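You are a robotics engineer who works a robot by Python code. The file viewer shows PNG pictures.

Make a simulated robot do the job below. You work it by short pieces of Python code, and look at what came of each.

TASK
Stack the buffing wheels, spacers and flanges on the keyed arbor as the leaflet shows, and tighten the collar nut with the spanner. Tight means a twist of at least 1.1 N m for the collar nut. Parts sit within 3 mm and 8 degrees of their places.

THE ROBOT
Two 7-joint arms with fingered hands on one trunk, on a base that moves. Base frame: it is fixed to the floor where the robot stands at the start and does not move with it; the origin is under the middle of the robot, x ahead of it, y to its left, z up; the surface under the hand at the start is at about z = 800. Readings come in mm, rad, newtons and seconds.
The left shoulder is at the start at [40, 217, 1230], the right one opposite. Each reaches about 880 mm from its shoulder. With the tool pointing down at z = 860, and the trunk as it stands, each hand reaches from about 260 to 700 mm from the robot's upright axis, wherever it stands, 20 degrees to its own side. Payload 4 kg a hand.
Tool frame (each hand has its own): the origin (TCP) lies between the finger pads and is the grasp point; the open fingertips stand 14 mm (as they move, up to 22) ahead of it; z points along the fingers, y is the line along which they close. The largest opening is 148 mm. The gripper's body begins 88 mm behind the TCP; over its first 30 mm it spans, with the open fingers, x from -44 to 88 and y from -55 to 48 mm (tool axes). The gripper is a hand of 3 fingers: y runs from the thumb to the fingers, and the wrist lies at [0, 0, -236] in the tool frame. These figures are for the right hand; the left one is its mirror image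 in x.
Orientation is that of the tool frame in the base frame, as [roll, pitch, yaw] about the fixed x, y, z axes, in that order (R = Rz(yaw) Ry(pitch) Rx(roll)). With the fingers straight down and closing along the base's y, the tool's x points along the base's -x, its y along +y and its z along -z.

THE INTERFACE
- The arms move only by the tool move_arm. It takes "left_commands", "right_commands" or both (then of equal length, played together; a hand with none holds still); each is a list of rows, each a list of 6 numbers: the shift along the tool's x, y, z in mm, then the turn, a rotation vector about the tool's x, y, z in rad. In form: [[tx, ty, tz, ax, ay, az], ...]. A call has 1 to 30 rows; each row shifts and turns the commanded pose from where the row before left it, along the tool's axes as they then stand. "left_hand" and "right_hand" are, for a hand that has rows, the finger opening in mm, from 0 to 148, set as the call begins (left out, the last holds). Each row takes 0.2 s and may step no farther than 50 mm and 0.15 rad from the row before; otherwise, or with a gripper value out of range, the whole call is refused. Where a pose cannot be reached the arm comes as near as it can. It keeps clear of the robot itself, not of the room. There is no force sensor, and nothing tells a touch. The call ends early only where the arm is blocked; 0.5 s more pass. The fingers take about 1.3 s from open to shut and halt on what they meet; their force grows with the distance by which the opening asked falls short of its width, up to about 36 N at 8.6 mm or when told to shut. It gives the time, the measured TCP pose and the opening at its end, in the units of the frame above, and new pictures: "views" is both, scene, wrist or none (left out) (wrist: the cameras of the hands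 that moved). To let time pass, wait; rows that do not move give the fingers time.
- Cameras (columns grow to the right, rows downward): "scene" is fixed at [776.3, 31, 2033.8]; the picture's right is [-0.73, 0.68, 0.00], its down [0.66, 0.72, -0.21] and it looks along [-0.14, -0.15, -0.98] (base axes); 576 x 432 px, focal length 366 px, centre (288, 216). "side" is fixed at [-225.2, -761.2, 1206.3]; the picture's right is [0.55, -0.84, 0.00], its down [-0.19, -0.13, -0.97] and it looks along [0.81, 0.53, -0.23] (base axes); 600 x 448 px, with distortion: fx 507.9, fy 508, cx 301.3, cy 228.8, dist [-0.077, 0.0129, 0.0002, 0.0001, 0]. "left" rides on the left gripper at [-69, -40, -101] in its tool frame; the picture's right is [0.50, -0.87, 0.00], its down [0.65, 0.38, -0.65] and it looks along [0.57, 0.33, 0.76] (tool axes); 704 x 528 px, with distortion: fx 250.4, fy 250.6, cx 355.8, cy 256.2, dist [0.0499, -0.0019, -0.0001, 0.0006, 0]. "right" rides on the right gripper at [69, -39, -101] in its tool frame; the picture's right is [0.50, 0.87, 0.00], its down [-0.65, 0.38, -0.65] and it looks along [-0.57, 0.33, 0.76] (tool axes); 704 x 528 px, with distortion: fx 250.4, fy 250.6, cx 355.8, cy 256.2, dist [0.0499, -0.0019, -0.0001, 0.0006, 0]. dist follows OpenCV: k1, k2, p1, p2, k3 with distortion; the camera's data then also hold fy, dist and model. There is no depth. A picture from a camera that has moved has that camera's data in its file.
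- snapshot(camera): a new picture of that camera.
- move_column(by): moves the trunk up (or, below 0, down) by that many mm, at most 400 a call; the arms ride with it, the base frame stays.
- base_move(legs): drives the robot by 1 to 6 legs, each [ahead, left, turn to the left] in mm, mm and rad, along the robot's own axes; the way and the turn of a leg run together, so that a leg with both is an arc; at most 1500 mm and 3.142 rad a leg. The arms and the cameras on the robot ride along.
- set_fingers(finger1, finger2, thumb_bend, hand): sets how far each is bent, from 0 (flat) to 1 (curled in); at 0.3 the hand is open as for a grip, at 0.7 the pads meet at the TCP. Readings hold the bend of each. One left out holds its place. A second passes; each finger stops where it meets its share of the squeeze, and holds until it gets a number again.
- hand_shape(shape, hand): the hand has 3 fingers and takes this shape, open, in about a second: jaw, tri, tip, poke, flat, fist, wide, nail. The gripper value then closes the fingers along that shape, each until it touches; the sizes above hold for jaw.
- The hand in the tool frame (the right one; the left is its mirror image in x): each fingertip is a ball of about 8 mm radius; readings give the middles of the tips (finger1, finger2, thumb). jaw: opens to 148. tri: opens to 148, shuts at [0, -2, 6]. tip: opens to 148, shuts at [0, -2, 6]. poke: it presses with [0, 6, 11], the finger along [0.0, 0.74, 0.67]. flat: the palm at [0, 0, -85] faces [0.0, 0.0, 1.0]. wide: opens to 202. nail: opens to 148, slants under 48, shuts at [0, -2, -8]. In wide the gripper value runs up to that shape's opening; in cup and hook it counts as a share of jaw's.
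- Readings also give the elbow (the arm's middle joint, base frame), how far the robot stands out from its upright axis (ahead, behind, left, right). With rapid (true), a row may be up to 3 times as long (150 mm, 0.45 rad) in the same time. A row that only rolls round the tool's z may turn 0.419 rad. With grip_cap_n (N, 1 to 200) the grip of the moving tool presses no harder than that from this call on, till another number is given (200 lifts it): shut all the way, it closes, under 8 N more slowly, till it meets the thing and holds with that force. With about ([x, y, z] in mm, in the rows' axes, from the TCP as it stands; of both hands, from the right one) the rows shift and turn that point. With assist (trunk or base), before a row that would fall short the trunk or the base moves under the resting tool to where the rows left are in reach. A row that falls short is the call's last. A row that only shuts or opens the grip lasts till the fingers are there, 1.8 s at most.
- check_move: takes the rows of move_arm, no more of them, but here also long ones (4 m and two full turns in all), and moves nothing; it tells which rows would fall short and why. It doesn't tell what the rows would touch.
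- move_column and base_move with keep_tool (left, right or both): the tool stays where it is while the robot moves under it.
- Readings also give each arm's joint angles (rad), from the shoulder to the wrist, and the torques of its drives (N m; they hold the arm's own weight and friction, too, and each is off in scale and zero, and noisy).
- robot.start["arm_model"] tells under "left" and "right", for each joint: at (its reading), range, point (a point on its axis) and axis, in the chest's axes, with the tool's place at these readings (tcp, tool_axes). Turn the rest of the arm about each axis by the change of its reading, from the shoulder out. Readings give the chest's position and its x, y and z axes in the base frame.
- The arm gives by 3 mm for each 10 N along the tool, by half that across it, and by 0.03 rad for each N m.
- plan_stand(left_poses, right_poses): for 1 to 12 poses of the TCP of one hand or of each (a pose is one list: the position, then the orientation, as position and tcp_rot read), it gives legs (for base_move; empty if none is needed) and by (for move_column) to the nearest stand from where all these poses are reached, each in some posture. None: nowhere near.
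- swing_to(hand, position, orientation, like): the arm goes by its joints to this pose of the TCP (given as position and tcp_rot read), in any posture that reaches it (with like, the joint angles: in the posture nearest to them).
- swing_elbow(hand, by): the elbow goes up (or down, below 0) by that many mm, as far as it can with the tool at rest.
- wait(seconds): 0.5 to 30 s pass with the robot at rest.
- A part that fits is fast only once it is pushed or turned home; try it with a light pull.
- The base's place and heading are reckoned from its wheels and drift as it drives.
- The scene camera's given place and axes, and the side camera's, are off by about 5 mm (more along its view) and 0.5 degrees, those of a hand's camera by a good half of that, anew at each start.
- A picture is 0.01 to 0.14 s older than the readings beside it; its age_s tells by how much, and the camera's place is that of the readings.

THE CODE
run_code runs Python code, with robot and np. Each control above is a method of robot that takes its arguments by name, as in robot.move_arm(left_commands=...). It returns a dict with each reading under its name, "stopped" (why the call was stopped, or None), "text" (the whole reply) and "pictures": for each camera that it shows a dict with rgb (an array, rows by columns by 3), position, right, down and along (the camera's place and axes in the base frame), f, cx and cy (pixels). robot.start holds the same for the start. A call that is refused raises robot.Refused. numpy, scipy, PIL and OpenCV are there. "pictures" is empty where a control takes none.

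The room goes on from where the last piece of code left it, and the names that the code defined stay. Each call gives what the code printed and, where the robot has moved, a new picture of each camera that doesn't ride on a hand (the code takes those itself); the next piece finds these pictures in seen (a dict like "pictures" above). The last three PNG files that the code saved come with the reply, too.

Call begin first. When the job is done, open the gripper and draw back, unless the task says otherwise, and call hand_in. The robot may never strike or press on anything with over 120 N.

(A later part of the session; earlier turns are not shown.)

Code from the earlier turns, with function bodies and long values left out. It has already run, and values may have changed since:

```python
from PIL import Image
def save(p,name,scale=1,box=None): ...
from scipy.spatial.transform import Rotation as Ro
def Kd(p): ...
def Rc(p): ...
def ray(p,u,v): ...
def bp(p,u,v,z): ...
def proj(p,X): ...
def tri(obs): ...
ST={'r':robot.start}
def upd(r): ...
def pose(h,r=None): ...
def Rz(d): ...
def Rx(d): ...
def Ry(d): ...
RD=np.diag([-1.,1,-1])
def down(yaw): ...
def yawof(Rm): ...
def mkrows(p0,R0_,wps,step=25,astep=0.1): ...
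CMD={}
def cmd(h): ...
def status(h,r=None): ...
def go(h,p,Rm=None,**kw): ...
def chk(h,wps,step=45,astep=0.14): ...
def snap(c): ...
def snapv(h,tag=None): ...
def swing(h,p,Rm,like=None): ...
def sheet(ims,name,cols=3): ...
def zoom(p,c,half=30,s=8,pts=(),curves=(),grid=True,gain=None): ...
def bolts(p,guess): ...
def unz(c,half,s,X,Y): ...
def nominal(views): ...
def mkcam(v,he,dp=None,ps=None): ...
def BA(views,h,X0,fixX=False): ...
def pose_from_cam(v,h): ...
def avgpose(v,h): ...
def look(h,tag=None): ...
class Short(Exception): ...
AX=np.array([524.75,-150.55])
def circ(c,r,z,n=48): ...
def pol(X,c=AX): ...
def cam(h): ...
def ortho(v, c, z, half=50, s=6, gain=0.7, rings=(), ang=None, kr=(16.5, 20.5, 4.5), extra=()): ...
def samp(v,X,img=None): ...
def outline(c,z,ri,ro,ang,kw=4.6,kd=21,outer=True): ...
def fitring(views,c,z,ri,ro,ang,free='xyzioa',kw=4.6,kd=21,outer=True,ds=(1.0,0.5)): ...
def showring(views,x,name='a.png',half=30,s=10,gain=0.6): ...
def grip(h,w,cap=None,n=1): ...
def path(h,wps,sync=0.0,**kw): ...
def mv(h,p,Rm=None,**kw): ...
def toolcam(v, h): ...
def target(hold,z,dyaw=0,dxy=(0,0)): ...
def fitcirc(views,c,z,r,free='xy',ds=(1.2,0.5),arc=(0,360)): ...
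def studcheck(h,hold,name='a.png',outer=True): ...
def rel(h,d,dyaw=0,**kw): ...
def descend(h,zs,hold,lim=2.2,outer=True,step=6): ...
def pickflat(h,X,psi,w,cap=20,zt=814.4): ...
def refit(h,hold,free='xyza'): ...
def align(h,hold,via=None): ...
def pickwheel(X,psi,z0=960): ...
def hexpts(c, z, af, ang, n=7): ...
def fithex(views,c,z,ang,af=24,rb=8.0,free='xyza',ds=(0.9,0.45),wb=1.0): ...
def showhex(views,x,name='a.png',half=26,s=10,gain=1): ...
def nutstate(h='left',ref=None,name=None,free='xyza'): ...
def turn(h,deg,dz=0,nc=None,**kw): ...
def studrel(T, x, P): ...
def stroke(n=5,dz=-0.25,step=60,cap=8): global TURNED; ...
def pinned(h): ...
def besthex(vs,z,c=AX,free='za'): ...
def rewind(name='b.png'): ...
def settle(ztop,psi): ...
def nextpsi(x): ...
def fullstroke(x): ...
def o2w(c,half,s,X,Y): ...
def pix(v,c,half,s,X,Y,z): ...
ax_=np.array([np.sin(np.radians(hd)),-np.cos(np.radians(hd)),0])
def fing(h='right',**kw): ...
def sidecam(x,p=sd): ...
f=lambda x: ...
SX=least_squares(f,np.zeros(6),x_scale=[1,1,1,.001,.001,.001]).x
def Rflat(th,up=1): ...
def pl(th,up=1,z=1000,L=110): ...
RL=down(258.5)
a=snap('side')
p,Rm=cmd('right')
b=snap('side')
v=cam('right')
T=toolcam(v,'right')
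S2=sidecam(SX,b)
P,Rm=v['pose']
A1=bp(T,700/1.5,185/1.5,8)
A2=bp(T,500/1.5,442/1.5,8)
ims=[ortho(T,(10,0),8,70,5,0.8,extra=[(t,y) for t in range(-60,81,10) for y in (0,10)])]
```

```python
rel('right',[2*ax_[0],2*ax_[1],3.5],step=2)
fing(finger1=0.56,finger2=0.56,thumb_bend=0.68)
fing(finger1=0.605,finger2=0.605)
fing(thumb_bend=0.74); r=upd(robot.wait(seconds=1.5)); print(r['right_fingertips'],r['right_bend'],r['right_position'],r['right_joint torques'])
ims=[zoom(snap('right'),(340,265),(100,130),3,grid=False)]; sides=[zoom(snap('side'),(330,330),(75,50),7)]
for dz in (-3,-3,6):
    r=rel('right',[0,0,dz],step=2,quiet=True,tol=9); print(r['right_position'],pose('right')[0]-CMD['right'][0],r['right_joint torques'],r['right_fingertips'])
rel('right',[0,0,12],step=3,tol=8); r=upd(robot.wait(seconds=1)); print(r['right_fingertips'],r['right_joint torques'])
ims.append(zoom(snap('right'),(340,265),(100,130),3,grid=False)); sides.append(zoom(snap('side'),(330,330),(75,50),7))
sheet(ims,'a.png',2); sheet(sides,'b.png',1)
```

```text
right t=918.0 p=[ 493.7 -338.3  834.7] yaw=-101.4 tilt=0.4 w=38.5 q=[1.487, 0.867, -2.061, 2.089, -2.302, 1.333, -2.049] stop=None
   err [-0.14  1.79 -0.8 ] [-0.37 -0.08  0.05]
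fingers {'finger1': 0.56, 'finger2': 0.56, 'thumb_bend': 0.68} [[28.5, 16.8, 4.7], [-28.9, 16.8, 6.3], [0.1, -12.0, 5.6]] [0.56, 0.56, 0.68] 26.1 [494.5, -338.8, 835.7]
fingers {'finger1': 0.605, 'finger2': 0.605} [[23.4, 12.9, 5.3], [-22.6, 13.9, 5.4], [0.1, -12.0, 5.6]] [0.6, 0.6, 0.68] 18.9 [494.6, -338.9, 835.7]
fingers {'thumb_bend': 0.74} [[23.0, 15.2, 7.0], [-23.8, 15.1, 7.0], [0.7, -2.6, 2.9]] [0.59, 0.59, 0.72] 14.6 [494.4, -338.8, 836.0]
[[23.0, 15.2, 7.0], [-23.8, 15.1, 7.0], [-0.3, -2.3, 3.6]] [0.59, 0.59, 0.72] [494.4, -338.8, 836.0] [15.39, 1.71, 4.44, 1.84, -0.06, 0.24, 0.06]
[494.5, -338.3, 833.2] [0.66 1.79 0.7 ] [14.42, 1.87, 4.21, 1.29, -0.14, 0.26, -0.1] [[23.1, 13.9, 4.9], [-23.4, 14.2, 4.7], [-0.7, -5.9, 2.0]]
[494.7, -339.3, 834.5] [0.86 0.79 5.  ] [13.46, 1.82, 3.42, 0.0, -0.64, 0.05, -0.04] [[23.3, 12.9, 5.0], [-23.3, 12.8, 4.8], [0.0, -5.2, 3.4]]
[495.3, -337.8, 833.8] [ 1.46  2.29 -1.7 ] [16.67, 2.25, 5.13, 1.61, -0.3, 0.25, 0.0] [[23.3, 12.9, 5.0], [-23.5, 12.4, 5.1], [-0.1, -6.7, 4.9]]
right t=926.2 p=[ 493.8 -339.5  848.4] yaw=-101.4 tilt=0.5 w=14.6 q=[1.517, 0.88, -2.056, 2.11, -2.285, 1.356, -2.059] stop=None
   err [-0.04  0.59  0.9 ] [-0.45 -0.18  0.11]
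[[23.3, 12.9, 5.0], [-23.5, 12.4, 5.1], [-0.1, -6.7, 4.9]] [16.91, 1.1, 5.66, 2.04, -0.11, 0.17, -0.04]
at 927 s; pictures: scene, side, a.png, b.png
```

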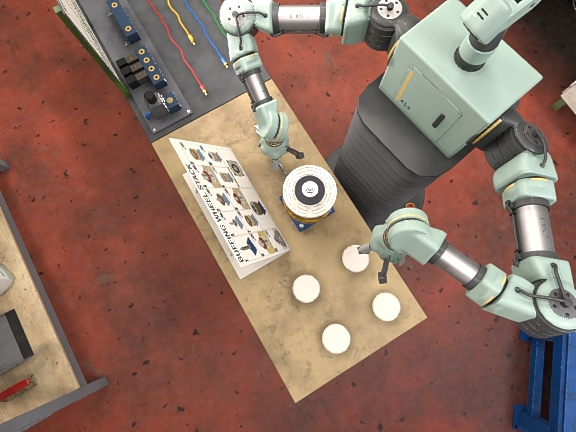

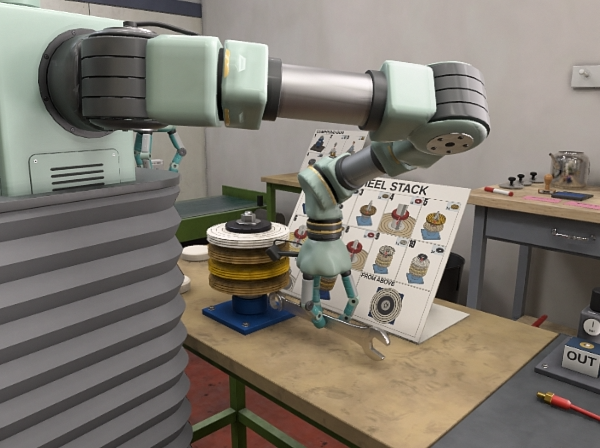

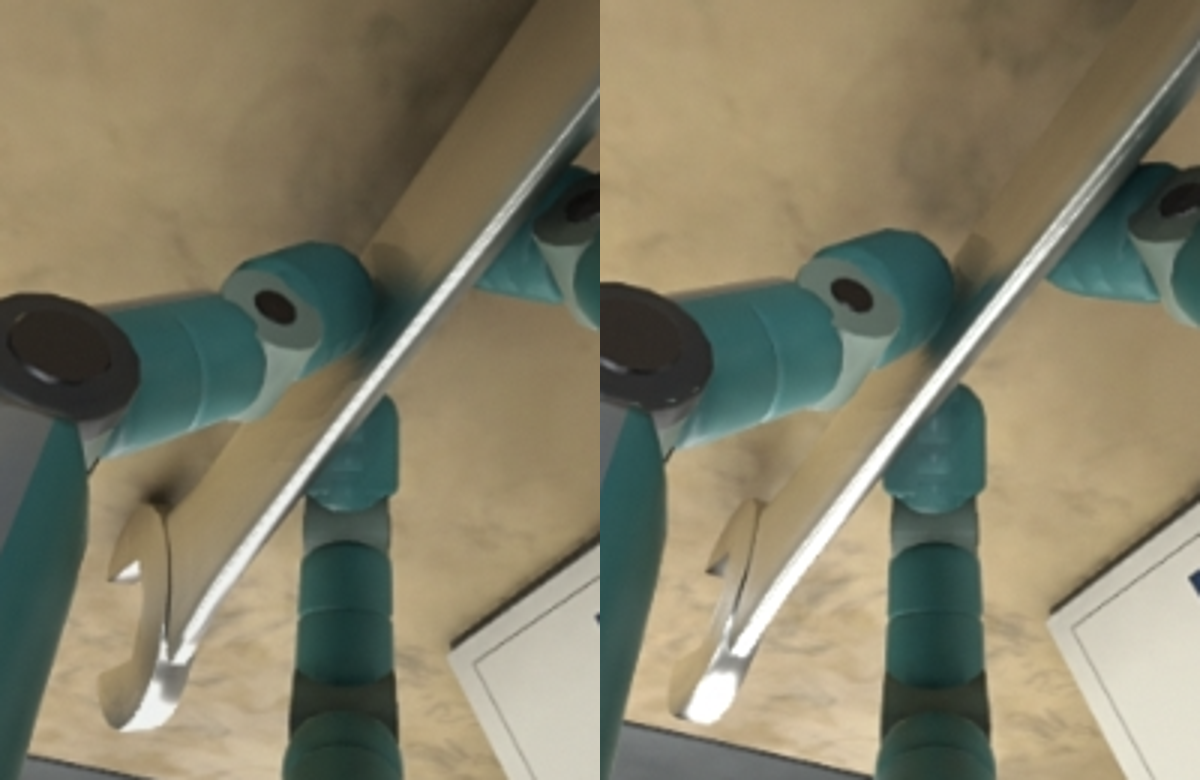

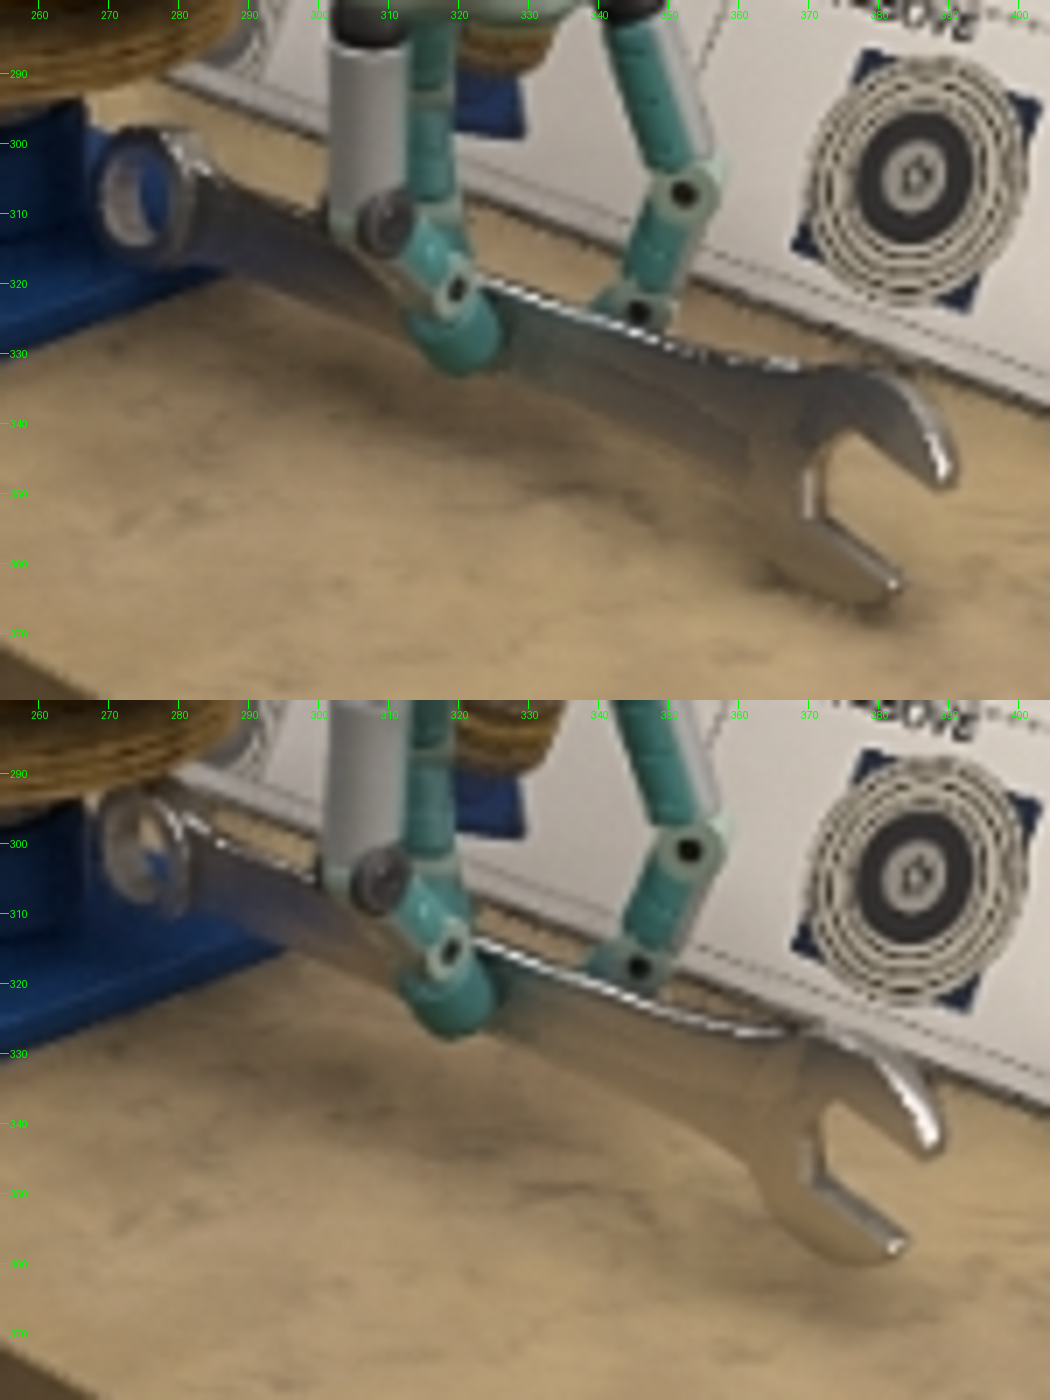

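```python
ims=[zoom(snap('right'),(340,265),(100,130),2,grid=False)]
fing(thumb_bend=0.76)
for k in range(3):
    r=upd(robot.wait(seconds=2)); print(r['right_fingertips'],r['right_bend'],r['right_grip_width']); ims.append(zoom(snap('right'),(340,265),(100,130),2,grid=False))
sheet(ims,'a.png',4)
print(r['text'][-900:])
# how far the column stands out
for uv in [(181,185),(186,260),(187,330),(192,400)]:
    rr=ray(sidecam(SX),*uv); o=sidecam(SX)['position']; dd=rr[:2]/np.linalg.norm(rr[:2]); c=np.array([117,-68])-o[:2]; t=c@dd; print(uv,abs(dd[0]*c[1]-dd[1]*c[0]),o[2]+t*rr[2]/np.linalg.norm(rr[:2]))
```

```text
fingers {'thumb_bend': 0.76} [[24.4, 16.3, 6.3], [-23.0, 16.1, 6.2], [0.2, 0.3, -0.2]] [0.59, 0.59, 0.75] 14.4 [493.8, -339.4, 848.4]
[[23.5, 13.5, 5.6], [-22.8, 14.4, 5.9], [0.3, -1.9, 0.8]] [0.59, 0.59, 0.7] 14.1
[[23.5, 13.5, 5.6], [-22.8, 14.4, 5.9], [0.3, -1.9, 0.8]] [0.59, 0.59, 0.7] 14.1
[[23.5, 13.5, 5.6], [-22.8, 14.4, 5.9], [0.3, -1.9, 0.8]] [0.59, 0.59, 0.7] 14.1
ngertips: [[-25.8, 15.5, 5.3], [26.4, 16.4, 6.6], [0.3, -31.3, 5.9]]
left_joint angles: [1.937, 0.794, -1.78, 2.203, -1.892, 1.77, 0.351]
left_joint torques: [14.44, -2.08, 5.94, -2.75, -0.24, 0.05, 0.08]
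left_elbow: [443.5, 370.3, 1330.5]
right_position: [493.8, -339.4, 848.4]
right_tcp_rot: [3.137, 0.007, 1.372]
right_grip_width: 14.1
right_shape: fingers
right_bend: [0.59, 0.59, 0.7]
right_fingertips: [[23.5, 13.5, 5.6], [-22.8, 14.4, 5.9], [0.3, -1.9, 0.8]]
right_joint angles: [1.517, 0.88, -2.056, 2.11, -2.283, 1.356, -2.061]
right_joint torques: [16.93, 1.49, 5.49, 1.98, -0.11, 0.17, -0.09]
right_elbow: [385.6, -565.9, 1209.2]
trunk travel left (down, up): [-407.0, 98.0]
robot x, y, heading: [117.0, -67.6, -0.046]
stands out: [485.0, 276.0, 525.0, 556.0]
chest position: [123.3, -72.2, 1236.3]
chest axes: [[0.9988, -0.0494, -0.0043], [0.0494, 0.9988, 0.0004], [0.0043, -0.0006, 1.0]]
(181, 185) 228.10736513779335 1100.5922628697845
(186, 260) 230.33223938148936 988.9459843894743
(187, 330) 226.51575109988514 876.5461448238638
(192, 400) 228.1138488667397 754.6512264361775
at 935 s; pictures: scene, side, a.png
```

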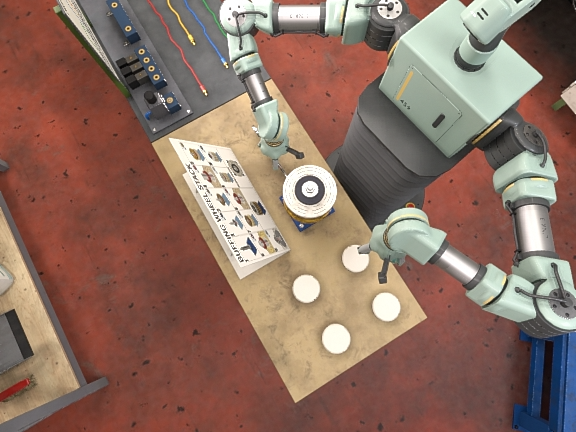

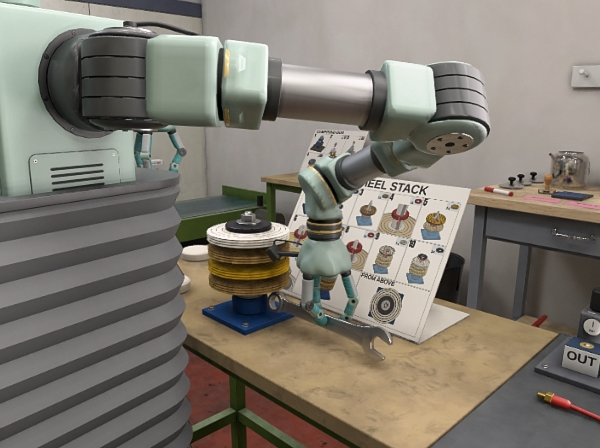

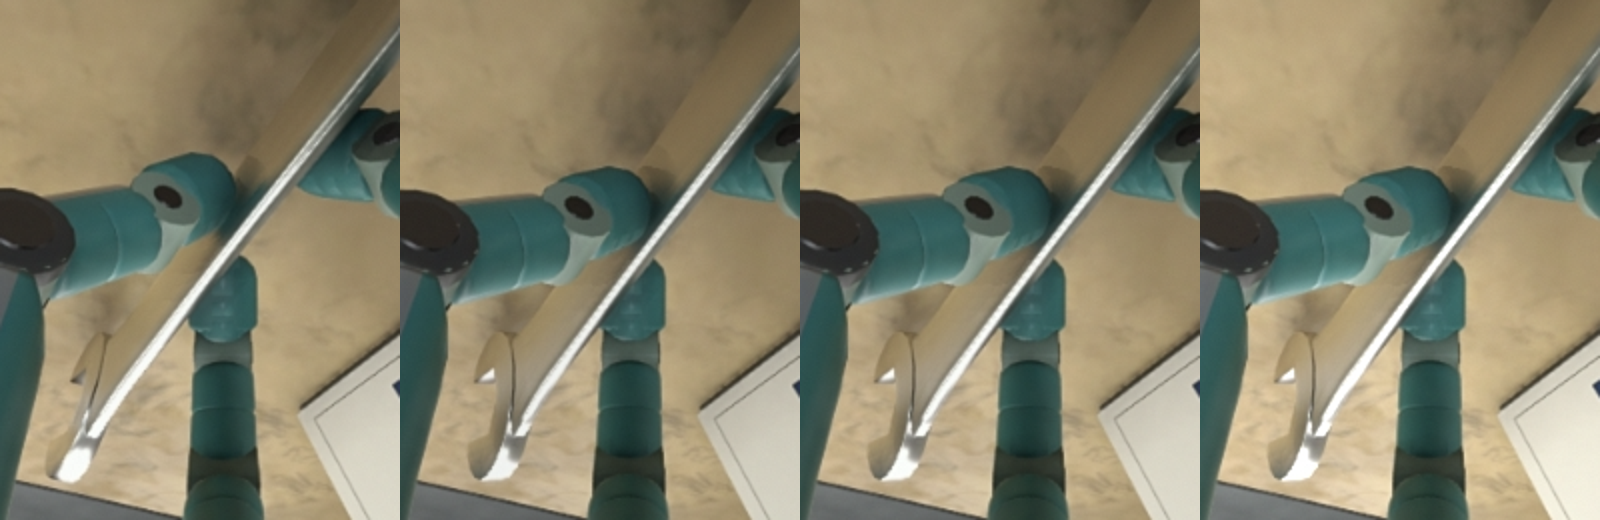

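```python
mv('right',[475,-440,850],RL,step=12)
mv('right',[460,-460,880],RL,step=12)
r=upd(robot.base_move(legs=[[-130,0,0]],keep_tool='right')); CMD.clear(); print(r['stopped'],r['robot x, y, heading']); status('right'); status('left'); print(r['right_fingertips'])
HP=[460,-460,880]
print(chk('right',[(HP,down(170)),(HP,down(80)),(HP,down(-5))],astep=0.3))
```

```text
right t=936.9 p=[ 475.5 -440.4  849.8] yaw=-101.4 tilt=0.4 w=14.1 q=[1.573, 1.141, -2.117, 2.075, -2.227, 1.297, -2.347] stop=None
   err [ 0.5 -0.4 -0.2] [-0.33 -0.2   0.11]
right t=938.2 p=[ 459.4 -457.5  881.2] yaw=-101.5 tilt=0.2 w=14.1 q=[1.696, 1.248, -2.128, 2.15, -2.192, 1.403, -2.457] stop=None
   err [-0.6  2.5  1.2] [-0.14 -0.12 -0.  ]
None [-9.4, -66.3, -0.05]
right t=941.5 p=[ 462.4 -458.6  879.6] yaw=-101.3 tilt=0.3 w=14.0 q=[1.641, 0.972, -2.037, 1.656, -1.96, 1.37, -2.705] stop=None
left t=941.5 p=[ 390.5  105.  1071.7] yaw=60.3 tilt=0.5 w=45.1 q=[1.96, 0.792, -1.772, 2.194, -1.874, 1.785, 0.335] stop=None
[[23.5, 13.5, 5.6], [-22.8, 14.4, 5.9], [0.3, -1.9, 0.8]]
every row is in reach
right fingertips at the last pose, as now bent (base frame): [[437.0, -444.0, 875.0], [483.0, -447.0, 875.0], [459.0, -462.0, 880.0]]
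at 942 s; pictures: scene, side
```

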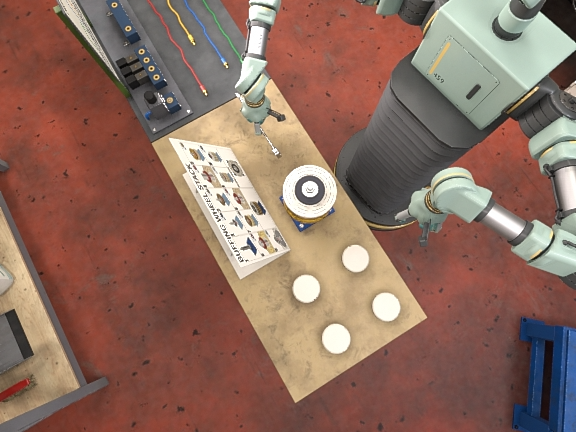

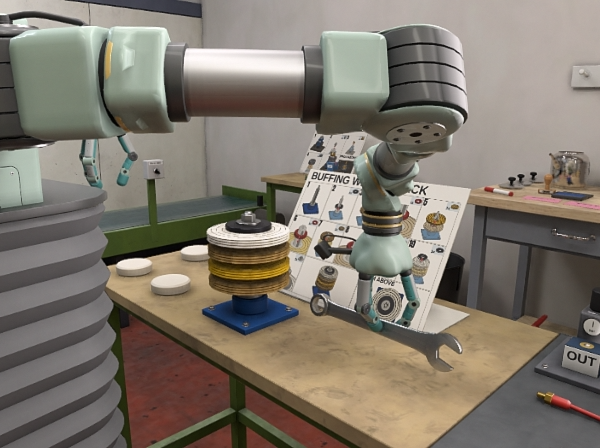

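```python
HP=[435,-470,895]
mv('right',HP,RL,step=12,quiet=True)
path('right',[(HP,down(170)),(HP,down(80)),(HP,down(-5))],astep=0.1,sync=0.4)
print(ST['r']['right_fingertips'],ST['r']['right_elbow'])
RF=Rflat(175)
for wps in ([([420,-330,1040],RF)],[([420,-330,1040],RF),([412,-140,1040],RF)],[([420,-330,1040],RF),([412,-140,1000],RF),(pl(150)[:3],Rflat(150)),(pl(120)[:3],Rflat(120))]):
    print(chk('right',wps)); print()
zoom(snap('right'),(340,265),(130,130),3,grid=False).save('a.png')
```

```text
right t=953.7 p=[ 435.5 -470.1  895.8] yaw=-5.2 tilt=0.4 w=13.7 q=[1.211, 1.093, -1.395, 1.765, -2.311, 1.758, 1.738] stop=None
   err [ 0.5 -0.1  0.8] [-0.34 -0.26 -0.19]
[[23.0, 13.0, 6.4], [-22.6, 14.6, 6.1], [-0.5, -3.9, 1.7]] [185.2, -602.3, 1170.1]
every row is in reach
right fingertips at the last pose, as now bent (base frame): [[396.0, -322.0, 1053.0], [442.0, -326.0, 1055.0], [418.0, -328.0, 1037.0]]

every row is in reach
right fingertips at the last pose, as now bent (base frame): [[388.0, -132.0, 1054.0], [434.0, -136.0, 1055.0], [411.0, -138.0, 1038.0]]

every row is in reach
right fingertips at the last pose, as now bent (base frame): [[462.0, -32.0, 1014.0], [485.0, -72.0, 1015.0], [470.0, -54.0, 998.0]]
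at 954 s; pictures: scene, side, a.png
```

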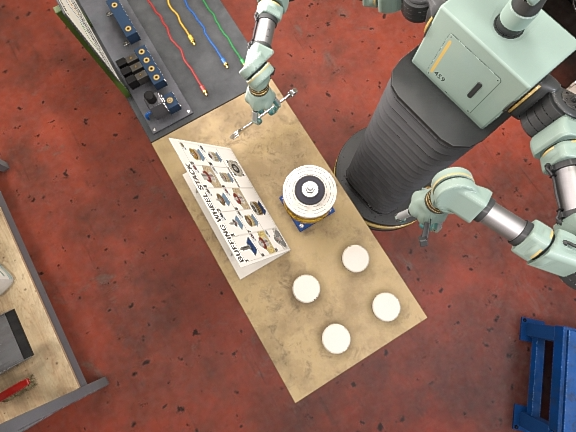

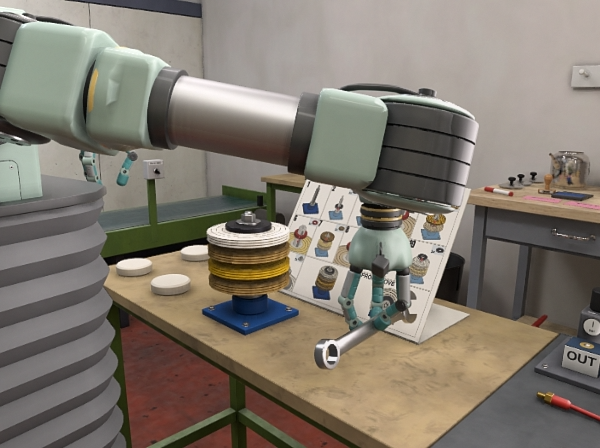

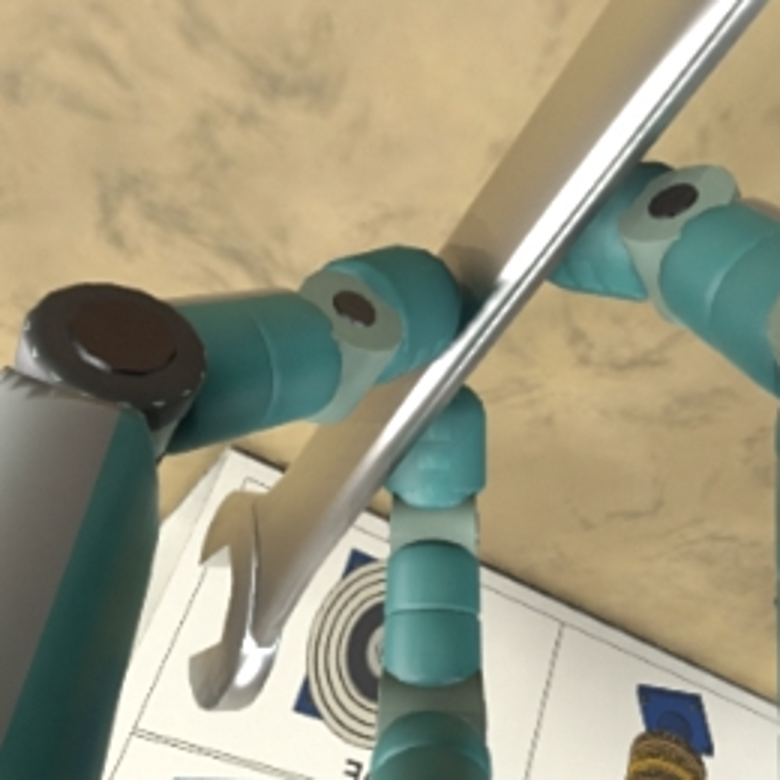

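```python
Rmid=Ro.from_matrix([down(-5),RF]).mean().as_matrix()
ims=[]
for p,Rm in (([435,-400,970],Rmid),([430,-330,1040],RF)):
    mv('right',p,Rm,step=15,astep=0.07); r=ST['r']; print(r['right_elbow'],r['right_fingertips'],r['right_joint torques'])
    ims.append(zoom(snap('right'),(340,265),(130,130),3,grid=False))
sheet(ims,'a.png',2)
```

```text
right t=956.7 p=[ 433.7 -400.7  970.1] yaw=-4.9 tilt=45.4 w=13.7 q=[0.984, 1.201, -1.079, 1.6, -1.443, 1.482, 1.384] stop=None
   err [-1.3 -0.7  0.1] [ 0.4  -0.21 -0.02]
[143.3, -621.5, 1160.1] [[23.0, 13.0, 6.4], [-23.4, 12.6, 5.4], [-0.2, -4.7, 1.5]] [14.6, 8.27, 7.54, 2.05, 0.91, 0.26, 0.02]
right t=960.5 p=[ 428.9 -328.5 1039.5] yaw=-5.1 tilt=90.2 w=13.6 q=[0.641, 1.084, -0.84, 1.508, -0.747, 1.466, 0.981] stop=None
   err [-1.1  1.5 -0.5] [ 0.16 -0.01 -0.08]
[136.1, -602.5, 1094.3] [[23.6, 11.5, 5.8], [-23.6, 12.2, 6.7], [-0.2, -4.7, 1.5]] [14.81, 11.59, 6.98, 3.34, 1.32, 0.97, 0.03]
at 961 s; pictures: scene, side, a.png
```

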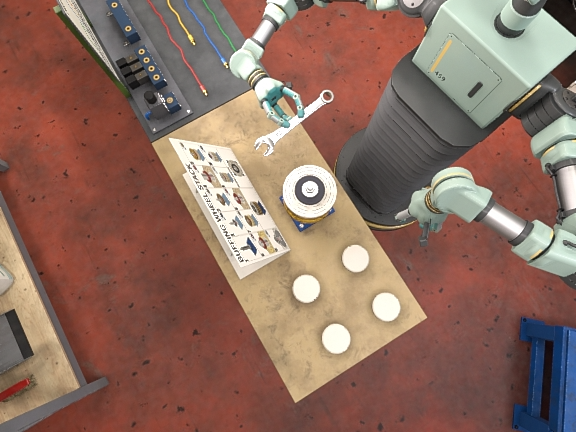

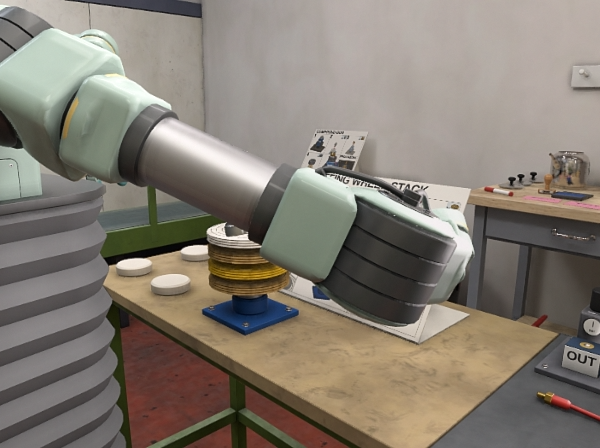

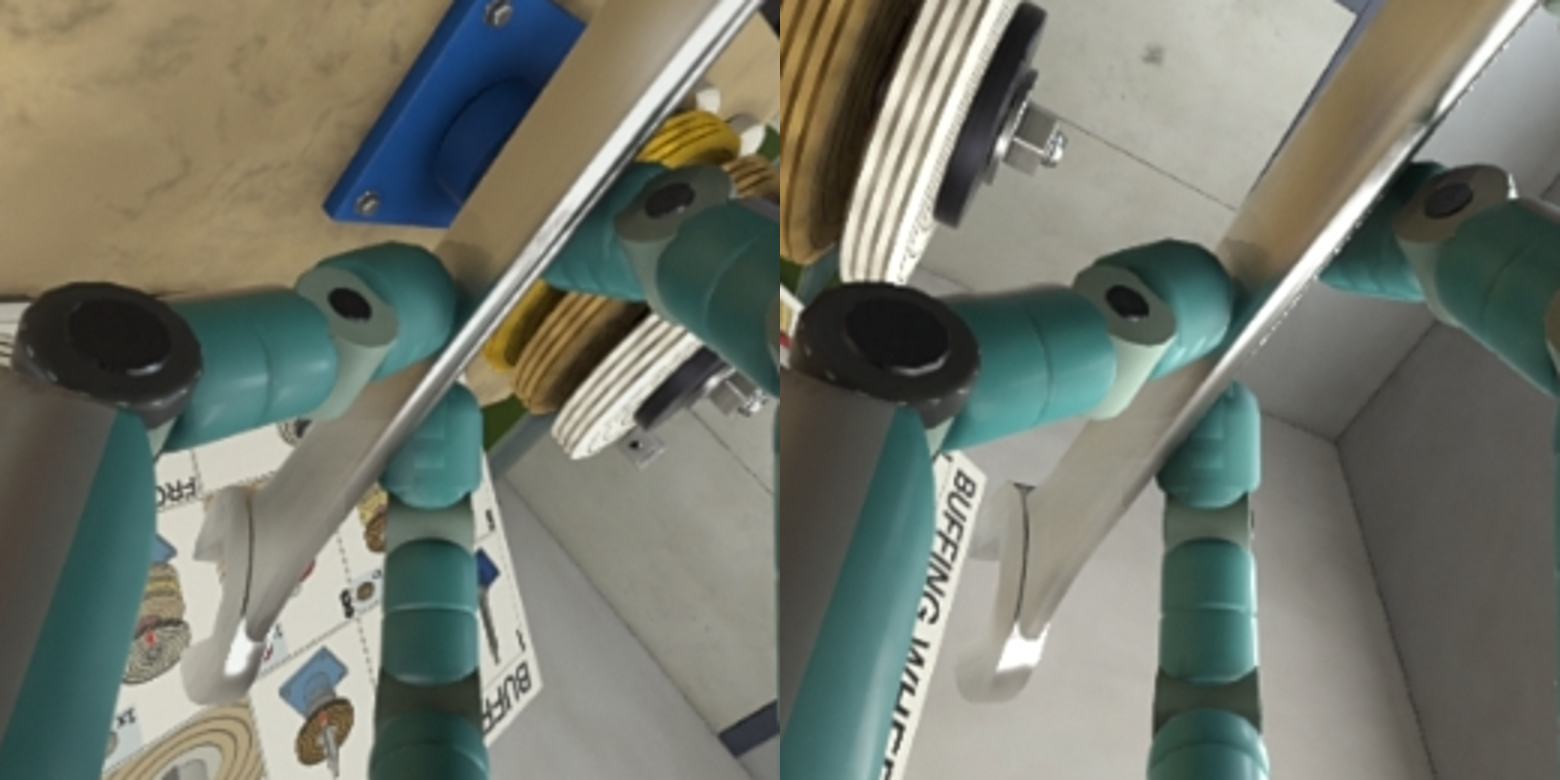

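```python
import inspect
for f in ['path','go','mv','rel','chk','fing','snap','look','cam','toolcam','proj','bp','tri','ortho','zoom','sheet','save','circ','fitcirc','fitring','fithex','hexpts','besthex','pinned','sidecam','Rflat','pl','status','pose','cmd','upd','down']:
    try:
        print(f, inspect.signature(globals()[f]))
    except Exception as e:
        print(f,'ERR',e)
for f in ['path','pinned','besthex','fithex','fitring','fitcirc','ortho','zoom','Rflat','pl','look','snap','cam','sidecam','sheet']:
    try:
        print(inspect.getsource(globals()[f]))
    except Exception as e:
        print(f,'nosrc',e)
status()
```

```text
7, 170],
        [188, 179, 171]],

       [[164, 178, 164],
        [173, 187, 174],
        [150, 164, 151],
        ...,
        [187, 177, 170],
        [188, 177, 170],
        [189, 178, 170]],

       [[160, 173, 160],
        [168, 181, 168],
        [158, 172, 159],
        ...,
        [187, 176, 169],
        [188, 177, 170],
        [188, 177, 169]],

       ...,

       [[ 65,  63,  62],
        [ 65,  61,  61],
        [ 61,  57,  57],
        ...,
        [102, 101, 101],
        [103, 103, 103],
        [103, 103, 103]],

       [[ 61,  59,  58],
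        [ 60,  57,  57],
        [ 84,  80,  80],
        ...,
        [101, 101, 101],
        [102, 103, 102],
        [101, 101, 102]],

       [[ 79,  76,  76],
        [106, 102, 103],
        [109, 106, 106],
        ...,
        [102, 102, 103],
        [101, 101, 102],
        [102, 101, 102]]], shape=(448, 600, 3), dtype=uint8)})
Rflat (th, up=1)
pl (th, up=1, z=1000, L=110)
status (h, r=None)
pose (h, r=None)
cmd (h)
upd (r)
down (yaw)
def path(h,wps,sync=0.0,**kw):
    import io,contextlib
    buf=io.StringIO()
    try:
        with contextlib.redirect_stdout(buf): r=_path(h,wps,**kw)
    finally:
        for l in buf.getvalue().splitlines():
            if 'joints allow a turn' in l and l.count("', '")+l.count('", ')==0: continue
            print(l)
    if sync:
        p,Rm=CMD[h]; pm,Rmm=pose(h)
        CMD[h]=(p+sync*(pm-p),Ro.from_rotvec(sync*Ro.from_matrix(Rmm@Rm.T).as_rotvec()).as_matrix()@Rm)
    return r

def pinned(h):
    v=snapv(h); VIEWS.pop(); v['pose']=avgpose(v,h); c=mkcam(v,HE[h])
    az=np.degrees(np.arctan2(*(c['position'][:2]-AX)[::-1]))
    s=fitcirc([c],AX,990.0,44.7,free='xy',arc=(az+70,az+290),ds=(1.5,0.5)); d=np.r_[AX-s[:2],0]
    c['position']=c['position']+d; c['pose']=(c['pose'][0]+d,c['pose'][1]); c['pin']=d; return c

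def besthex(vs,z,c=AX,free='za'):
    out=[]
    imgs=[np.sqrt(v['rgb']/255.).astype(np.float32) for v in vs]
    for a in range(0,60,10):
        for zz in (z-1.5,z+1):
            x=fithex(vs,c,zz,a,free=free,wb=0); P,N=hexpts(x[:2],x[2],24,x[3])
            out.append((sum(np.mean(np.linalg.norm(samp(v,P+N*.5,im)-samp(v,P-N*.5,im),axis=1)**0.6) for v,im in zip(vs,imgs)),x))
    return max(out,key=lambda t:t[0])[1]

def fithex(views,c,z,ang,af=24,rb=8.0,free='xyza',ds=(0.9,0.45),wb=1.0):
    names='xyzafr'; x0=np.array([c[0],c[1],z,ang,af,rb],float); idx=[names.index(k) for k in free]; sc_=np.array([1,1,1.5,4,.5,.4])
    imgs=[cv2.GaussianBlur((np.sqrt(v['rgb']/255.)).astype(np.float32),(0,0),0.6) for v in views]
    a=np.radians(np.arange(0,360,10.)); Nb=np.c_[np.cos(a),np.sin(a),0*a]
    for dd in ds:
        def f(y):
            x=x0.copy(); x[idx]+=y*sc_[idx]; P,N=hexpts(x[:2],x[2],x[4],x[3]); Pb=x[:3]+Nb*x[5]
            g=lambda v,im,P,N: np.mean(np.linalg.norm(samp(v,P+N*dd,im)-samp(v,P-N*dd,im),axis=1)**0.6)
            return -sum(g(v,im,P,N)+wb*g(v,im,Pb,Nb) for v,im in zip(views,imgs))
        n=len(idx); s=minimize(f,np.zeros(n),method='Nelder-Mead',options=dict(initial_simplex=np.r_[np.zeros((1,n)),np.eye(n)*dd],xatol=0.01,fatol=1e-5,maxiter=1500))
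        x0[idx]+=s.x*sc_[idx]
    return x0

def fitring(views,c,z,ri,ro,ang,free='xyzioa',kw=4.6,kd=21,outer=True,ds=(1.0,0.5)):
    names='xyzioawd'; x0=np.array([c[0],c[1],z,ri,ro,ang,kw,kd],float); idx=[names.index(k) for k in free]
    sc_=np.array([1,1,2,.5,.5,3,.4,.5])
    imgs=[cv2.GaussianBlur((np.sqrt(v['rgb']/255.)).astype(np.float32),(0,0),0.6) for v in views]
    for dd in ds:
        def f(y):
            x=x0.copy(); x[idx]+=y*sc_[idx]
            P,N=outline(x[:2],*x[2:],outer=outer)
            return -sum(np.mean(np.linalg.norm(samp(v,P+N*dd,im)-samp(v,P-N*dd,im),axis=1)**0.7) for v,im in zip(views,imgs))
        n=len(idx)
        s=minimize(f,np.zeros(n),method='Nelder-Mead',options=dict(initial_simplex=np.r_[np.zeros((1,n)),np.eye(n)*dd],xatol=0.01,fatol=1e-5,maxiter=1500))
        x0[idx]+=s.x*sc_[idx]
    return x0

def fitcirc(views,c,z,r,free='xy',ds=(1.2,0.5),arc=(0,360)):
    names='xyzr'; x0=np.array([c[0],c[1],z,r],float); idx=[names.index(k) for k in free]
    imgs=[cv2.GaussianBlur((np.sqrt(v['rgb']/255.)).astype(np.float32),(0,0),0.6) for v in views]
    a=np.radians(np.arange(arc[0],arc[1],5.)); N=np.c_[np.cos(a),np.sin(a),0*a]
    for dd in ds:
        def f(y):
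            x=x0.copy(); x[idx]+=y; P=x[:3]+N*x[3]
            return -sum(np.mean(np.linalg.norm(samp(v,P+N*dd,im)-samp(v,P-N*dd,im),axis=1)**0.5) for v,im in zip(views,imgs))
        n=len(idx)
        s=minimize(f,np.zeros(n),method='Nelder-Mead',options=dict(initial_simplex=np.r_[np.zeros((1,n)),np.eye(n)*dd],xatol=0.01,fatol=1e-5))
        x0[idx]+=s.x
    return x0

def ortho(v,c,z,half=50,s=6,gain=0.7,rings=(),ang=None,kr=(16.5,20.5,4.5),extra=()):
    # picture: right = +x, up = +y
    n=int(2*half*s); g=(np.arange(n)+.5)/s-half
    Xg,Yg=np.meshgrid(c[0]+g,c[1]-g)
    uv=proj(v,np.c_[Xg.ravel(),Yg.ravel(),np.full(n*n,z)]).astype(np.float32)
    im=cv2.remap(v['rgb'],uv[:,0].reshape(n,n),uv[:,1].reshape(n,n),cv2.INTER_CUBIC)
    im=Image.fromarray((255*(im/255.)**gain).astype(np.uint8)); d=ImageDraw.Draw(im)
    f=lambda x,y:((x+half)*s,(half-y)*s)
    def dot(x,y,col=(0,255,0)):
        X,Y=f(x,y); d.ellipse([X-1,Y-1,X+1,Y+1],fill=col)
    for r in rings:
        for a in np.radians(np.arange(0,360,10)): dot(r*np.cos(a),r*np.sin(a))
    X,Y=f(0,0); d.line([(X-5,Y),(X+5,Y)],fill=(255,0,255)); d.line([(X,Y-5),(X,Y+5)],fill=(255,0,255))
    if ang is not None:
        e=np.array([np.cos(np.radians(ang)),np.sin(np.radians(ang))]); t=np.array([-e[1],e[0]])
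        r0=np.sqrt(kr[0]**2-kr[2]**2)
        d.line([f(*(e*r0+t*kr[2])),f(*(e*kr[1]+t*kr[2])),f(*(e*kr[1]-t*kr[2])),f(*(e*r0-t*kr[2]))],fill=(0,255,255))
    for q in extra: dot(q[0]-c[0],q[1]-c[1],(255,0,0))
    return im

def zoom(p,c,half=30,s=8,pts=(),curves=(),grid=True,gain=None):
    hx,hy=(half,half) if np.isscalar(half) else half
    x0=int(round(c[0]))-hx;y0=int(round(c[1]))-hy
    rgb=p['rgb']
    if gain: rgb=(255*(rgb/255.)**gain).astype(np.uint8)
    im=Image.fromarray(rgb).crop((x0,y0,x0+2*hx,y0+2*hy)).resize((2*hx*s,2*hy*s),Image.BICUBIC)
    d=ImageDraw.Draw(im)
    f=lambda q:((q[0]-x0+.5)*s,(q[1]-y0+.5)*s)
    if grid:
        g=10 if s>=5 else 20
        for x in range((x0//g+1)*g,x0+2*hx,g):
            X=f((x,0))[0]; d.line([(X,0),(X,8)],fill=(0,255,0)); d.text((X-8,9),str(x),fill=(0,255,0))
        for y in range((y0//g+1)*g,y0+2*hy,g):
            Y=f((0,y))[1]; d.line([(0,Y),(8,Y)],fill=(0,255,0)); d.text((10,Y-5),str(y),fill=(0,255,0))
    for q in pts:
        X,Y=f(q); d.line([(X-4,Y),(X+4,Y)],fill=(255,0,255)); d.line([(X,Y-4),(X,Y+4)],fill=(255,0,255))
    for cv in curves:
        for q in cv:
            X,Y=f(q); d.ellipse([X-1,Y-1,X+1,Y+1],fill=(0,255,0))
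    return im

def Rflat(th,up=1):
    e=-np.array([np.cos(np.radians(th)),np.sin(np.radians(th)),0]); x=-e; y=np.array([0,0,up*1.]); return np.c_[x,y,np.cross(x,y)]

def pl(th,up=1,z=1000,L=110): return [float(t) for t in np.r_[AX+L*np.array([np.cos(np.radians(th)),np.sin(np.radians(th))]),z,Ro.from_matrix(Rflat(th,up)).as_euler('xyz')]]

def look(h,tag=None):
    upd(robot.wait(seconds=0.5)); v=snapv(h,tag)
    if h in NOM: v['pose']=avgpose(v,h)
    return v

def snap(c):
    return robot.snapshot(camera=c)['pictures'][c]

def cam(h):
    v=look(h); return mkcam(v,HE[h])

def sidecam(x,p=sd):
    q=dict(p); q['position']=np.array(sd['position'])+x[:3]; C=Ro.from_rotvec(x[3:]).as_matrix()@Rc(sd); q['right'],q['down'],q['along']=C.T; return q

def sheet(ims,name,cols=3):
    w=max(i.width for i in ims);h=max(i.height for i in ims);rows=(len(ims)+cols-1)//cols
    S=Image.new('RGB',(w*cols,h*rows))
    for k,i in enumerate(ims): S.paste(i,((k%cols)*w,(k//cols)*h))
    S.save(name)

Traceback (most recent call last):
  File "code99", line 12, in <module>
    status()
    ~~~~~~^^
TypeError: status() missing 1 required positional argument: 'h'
at 961 s; pictures: none, as the robot has not moved
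```

```python
vl=cam('left'); vr=cam('right')
status('left'); status('right')
Image.fromarray(vl['rgb']).save('l.png'); Image.fromarray(vr['rgb']).save('r.png')
s1=snap('scene'); s2=snap('side')
sheet([Image.fromarray(s1['rgb']),Image.fromarray(s2['rgb'])],'fix.png',2)
```

```text
left t=961.5 p=[ 390.   104.9 1072. ] yaw=60.2 tilt=0.7 w=45.1 q=[1.941, 0.792, -1.778, 2.201, -1.89, 1.772, 0.347] stop=None
right t=961.5 p=[ 428.4 -328.5 1039.7] yaw=-5.1 tilt=90.2 w=13.6 q=[0.639, 1.086, -0.838, 1.51, -0.745, 1.464, 0.983] stop=None
at 962 s; pictures: scene, side, l.png, r.png, fix.png
```

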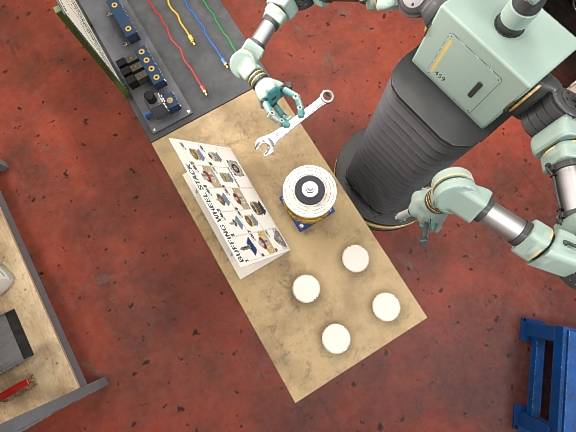

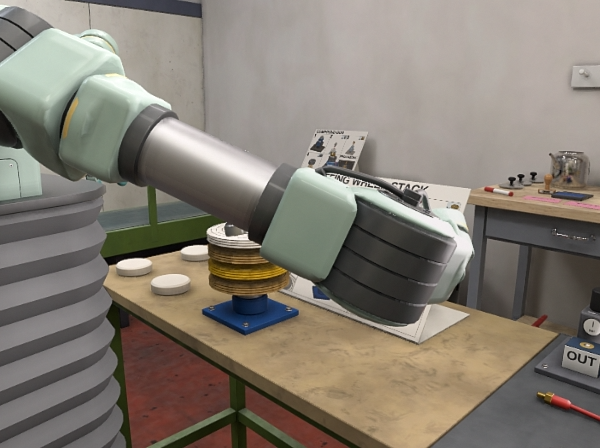

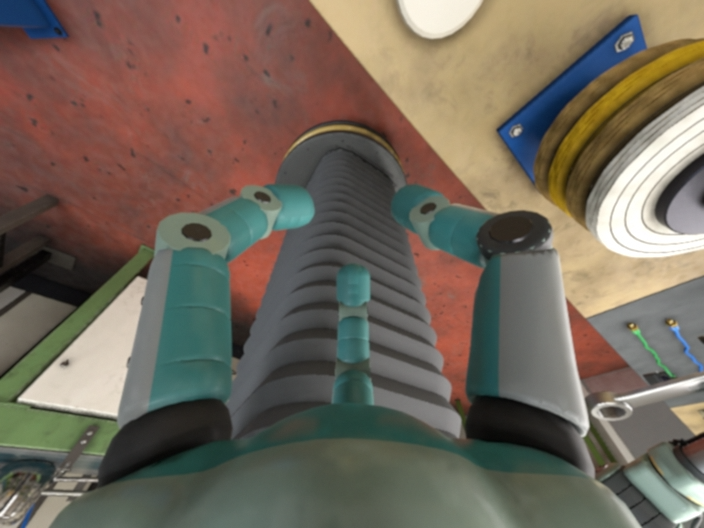

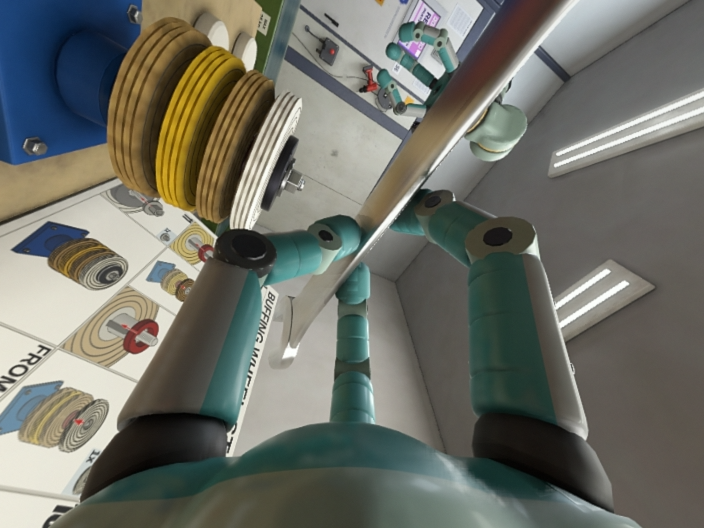

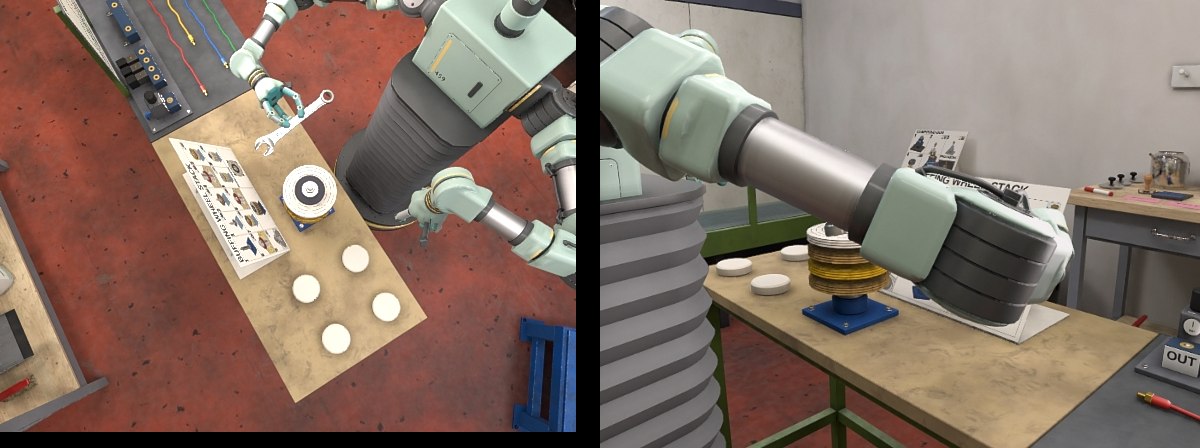

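```python
print(chk('left',[(np.r_[AX+[0,30],1075],down(60)),(np.r_[AX+[0,30],1065],down(120))]))
CMD.pop('left',None)
mv('left',np.r_[AX+[10,20],1075],down(60))
mv('left',np.r_[AX+[10,20],1062],down(60))
A1=cam('left')
mv('left',np.r_[AX+[0,25],1062],down(120))
A2=cam('left')
sheet([Image.fromarray(A1['rgb']),Image.fromarray(A2['rgb'])],'l.png',2)
sheet([ortho(v,AX,990,60,6,rings=(44.7,)) for v in (A1,A2)],'o.png',2)
```

```text
every row is in reach
left fingertips at the last pose, as now bent (base frame): [[498.0, -106.0, 1059.0], [525.0, -152.0, 1059.0], [552.0, -105.0, 1059.0]]
left t=964.5 p=[ 535.  -130.9 1075.2] yaw=59.9 tilt=0.2 w=45.1 q=[1.838, 0.04, -1.777, 1.194, -1.812, 1.798, 0.073] stop=None
   err [ 0.25 -0.35  0.2 ] [-0.15  0.19 -0.15]
left t=965.5 p=[ 536.1 -130.8 1061.6] yaw=59.7 tilt=0.2 w=45.1 q=[1.815, 0.044, -1.78, 1.208, -1.822, 1.775, 0.094] stop=None
   err [ 1.35 -0.25 -0.4 ] [-0.22  0.09 -0.26]
left t=968.7 p=[ 525.9 -124.9 1061.2] yaw=120.2 tilt=0.1 w=45.1 q=[1.787, 0.075, -1.717, 1.276, -1.902, 1.822, 1.18] stop=None
   err [ 1.15  0.65 -0.8 ] [0.   0.11 0.18]
at 969 s; pictures: scene, side, l.png, o.png
```

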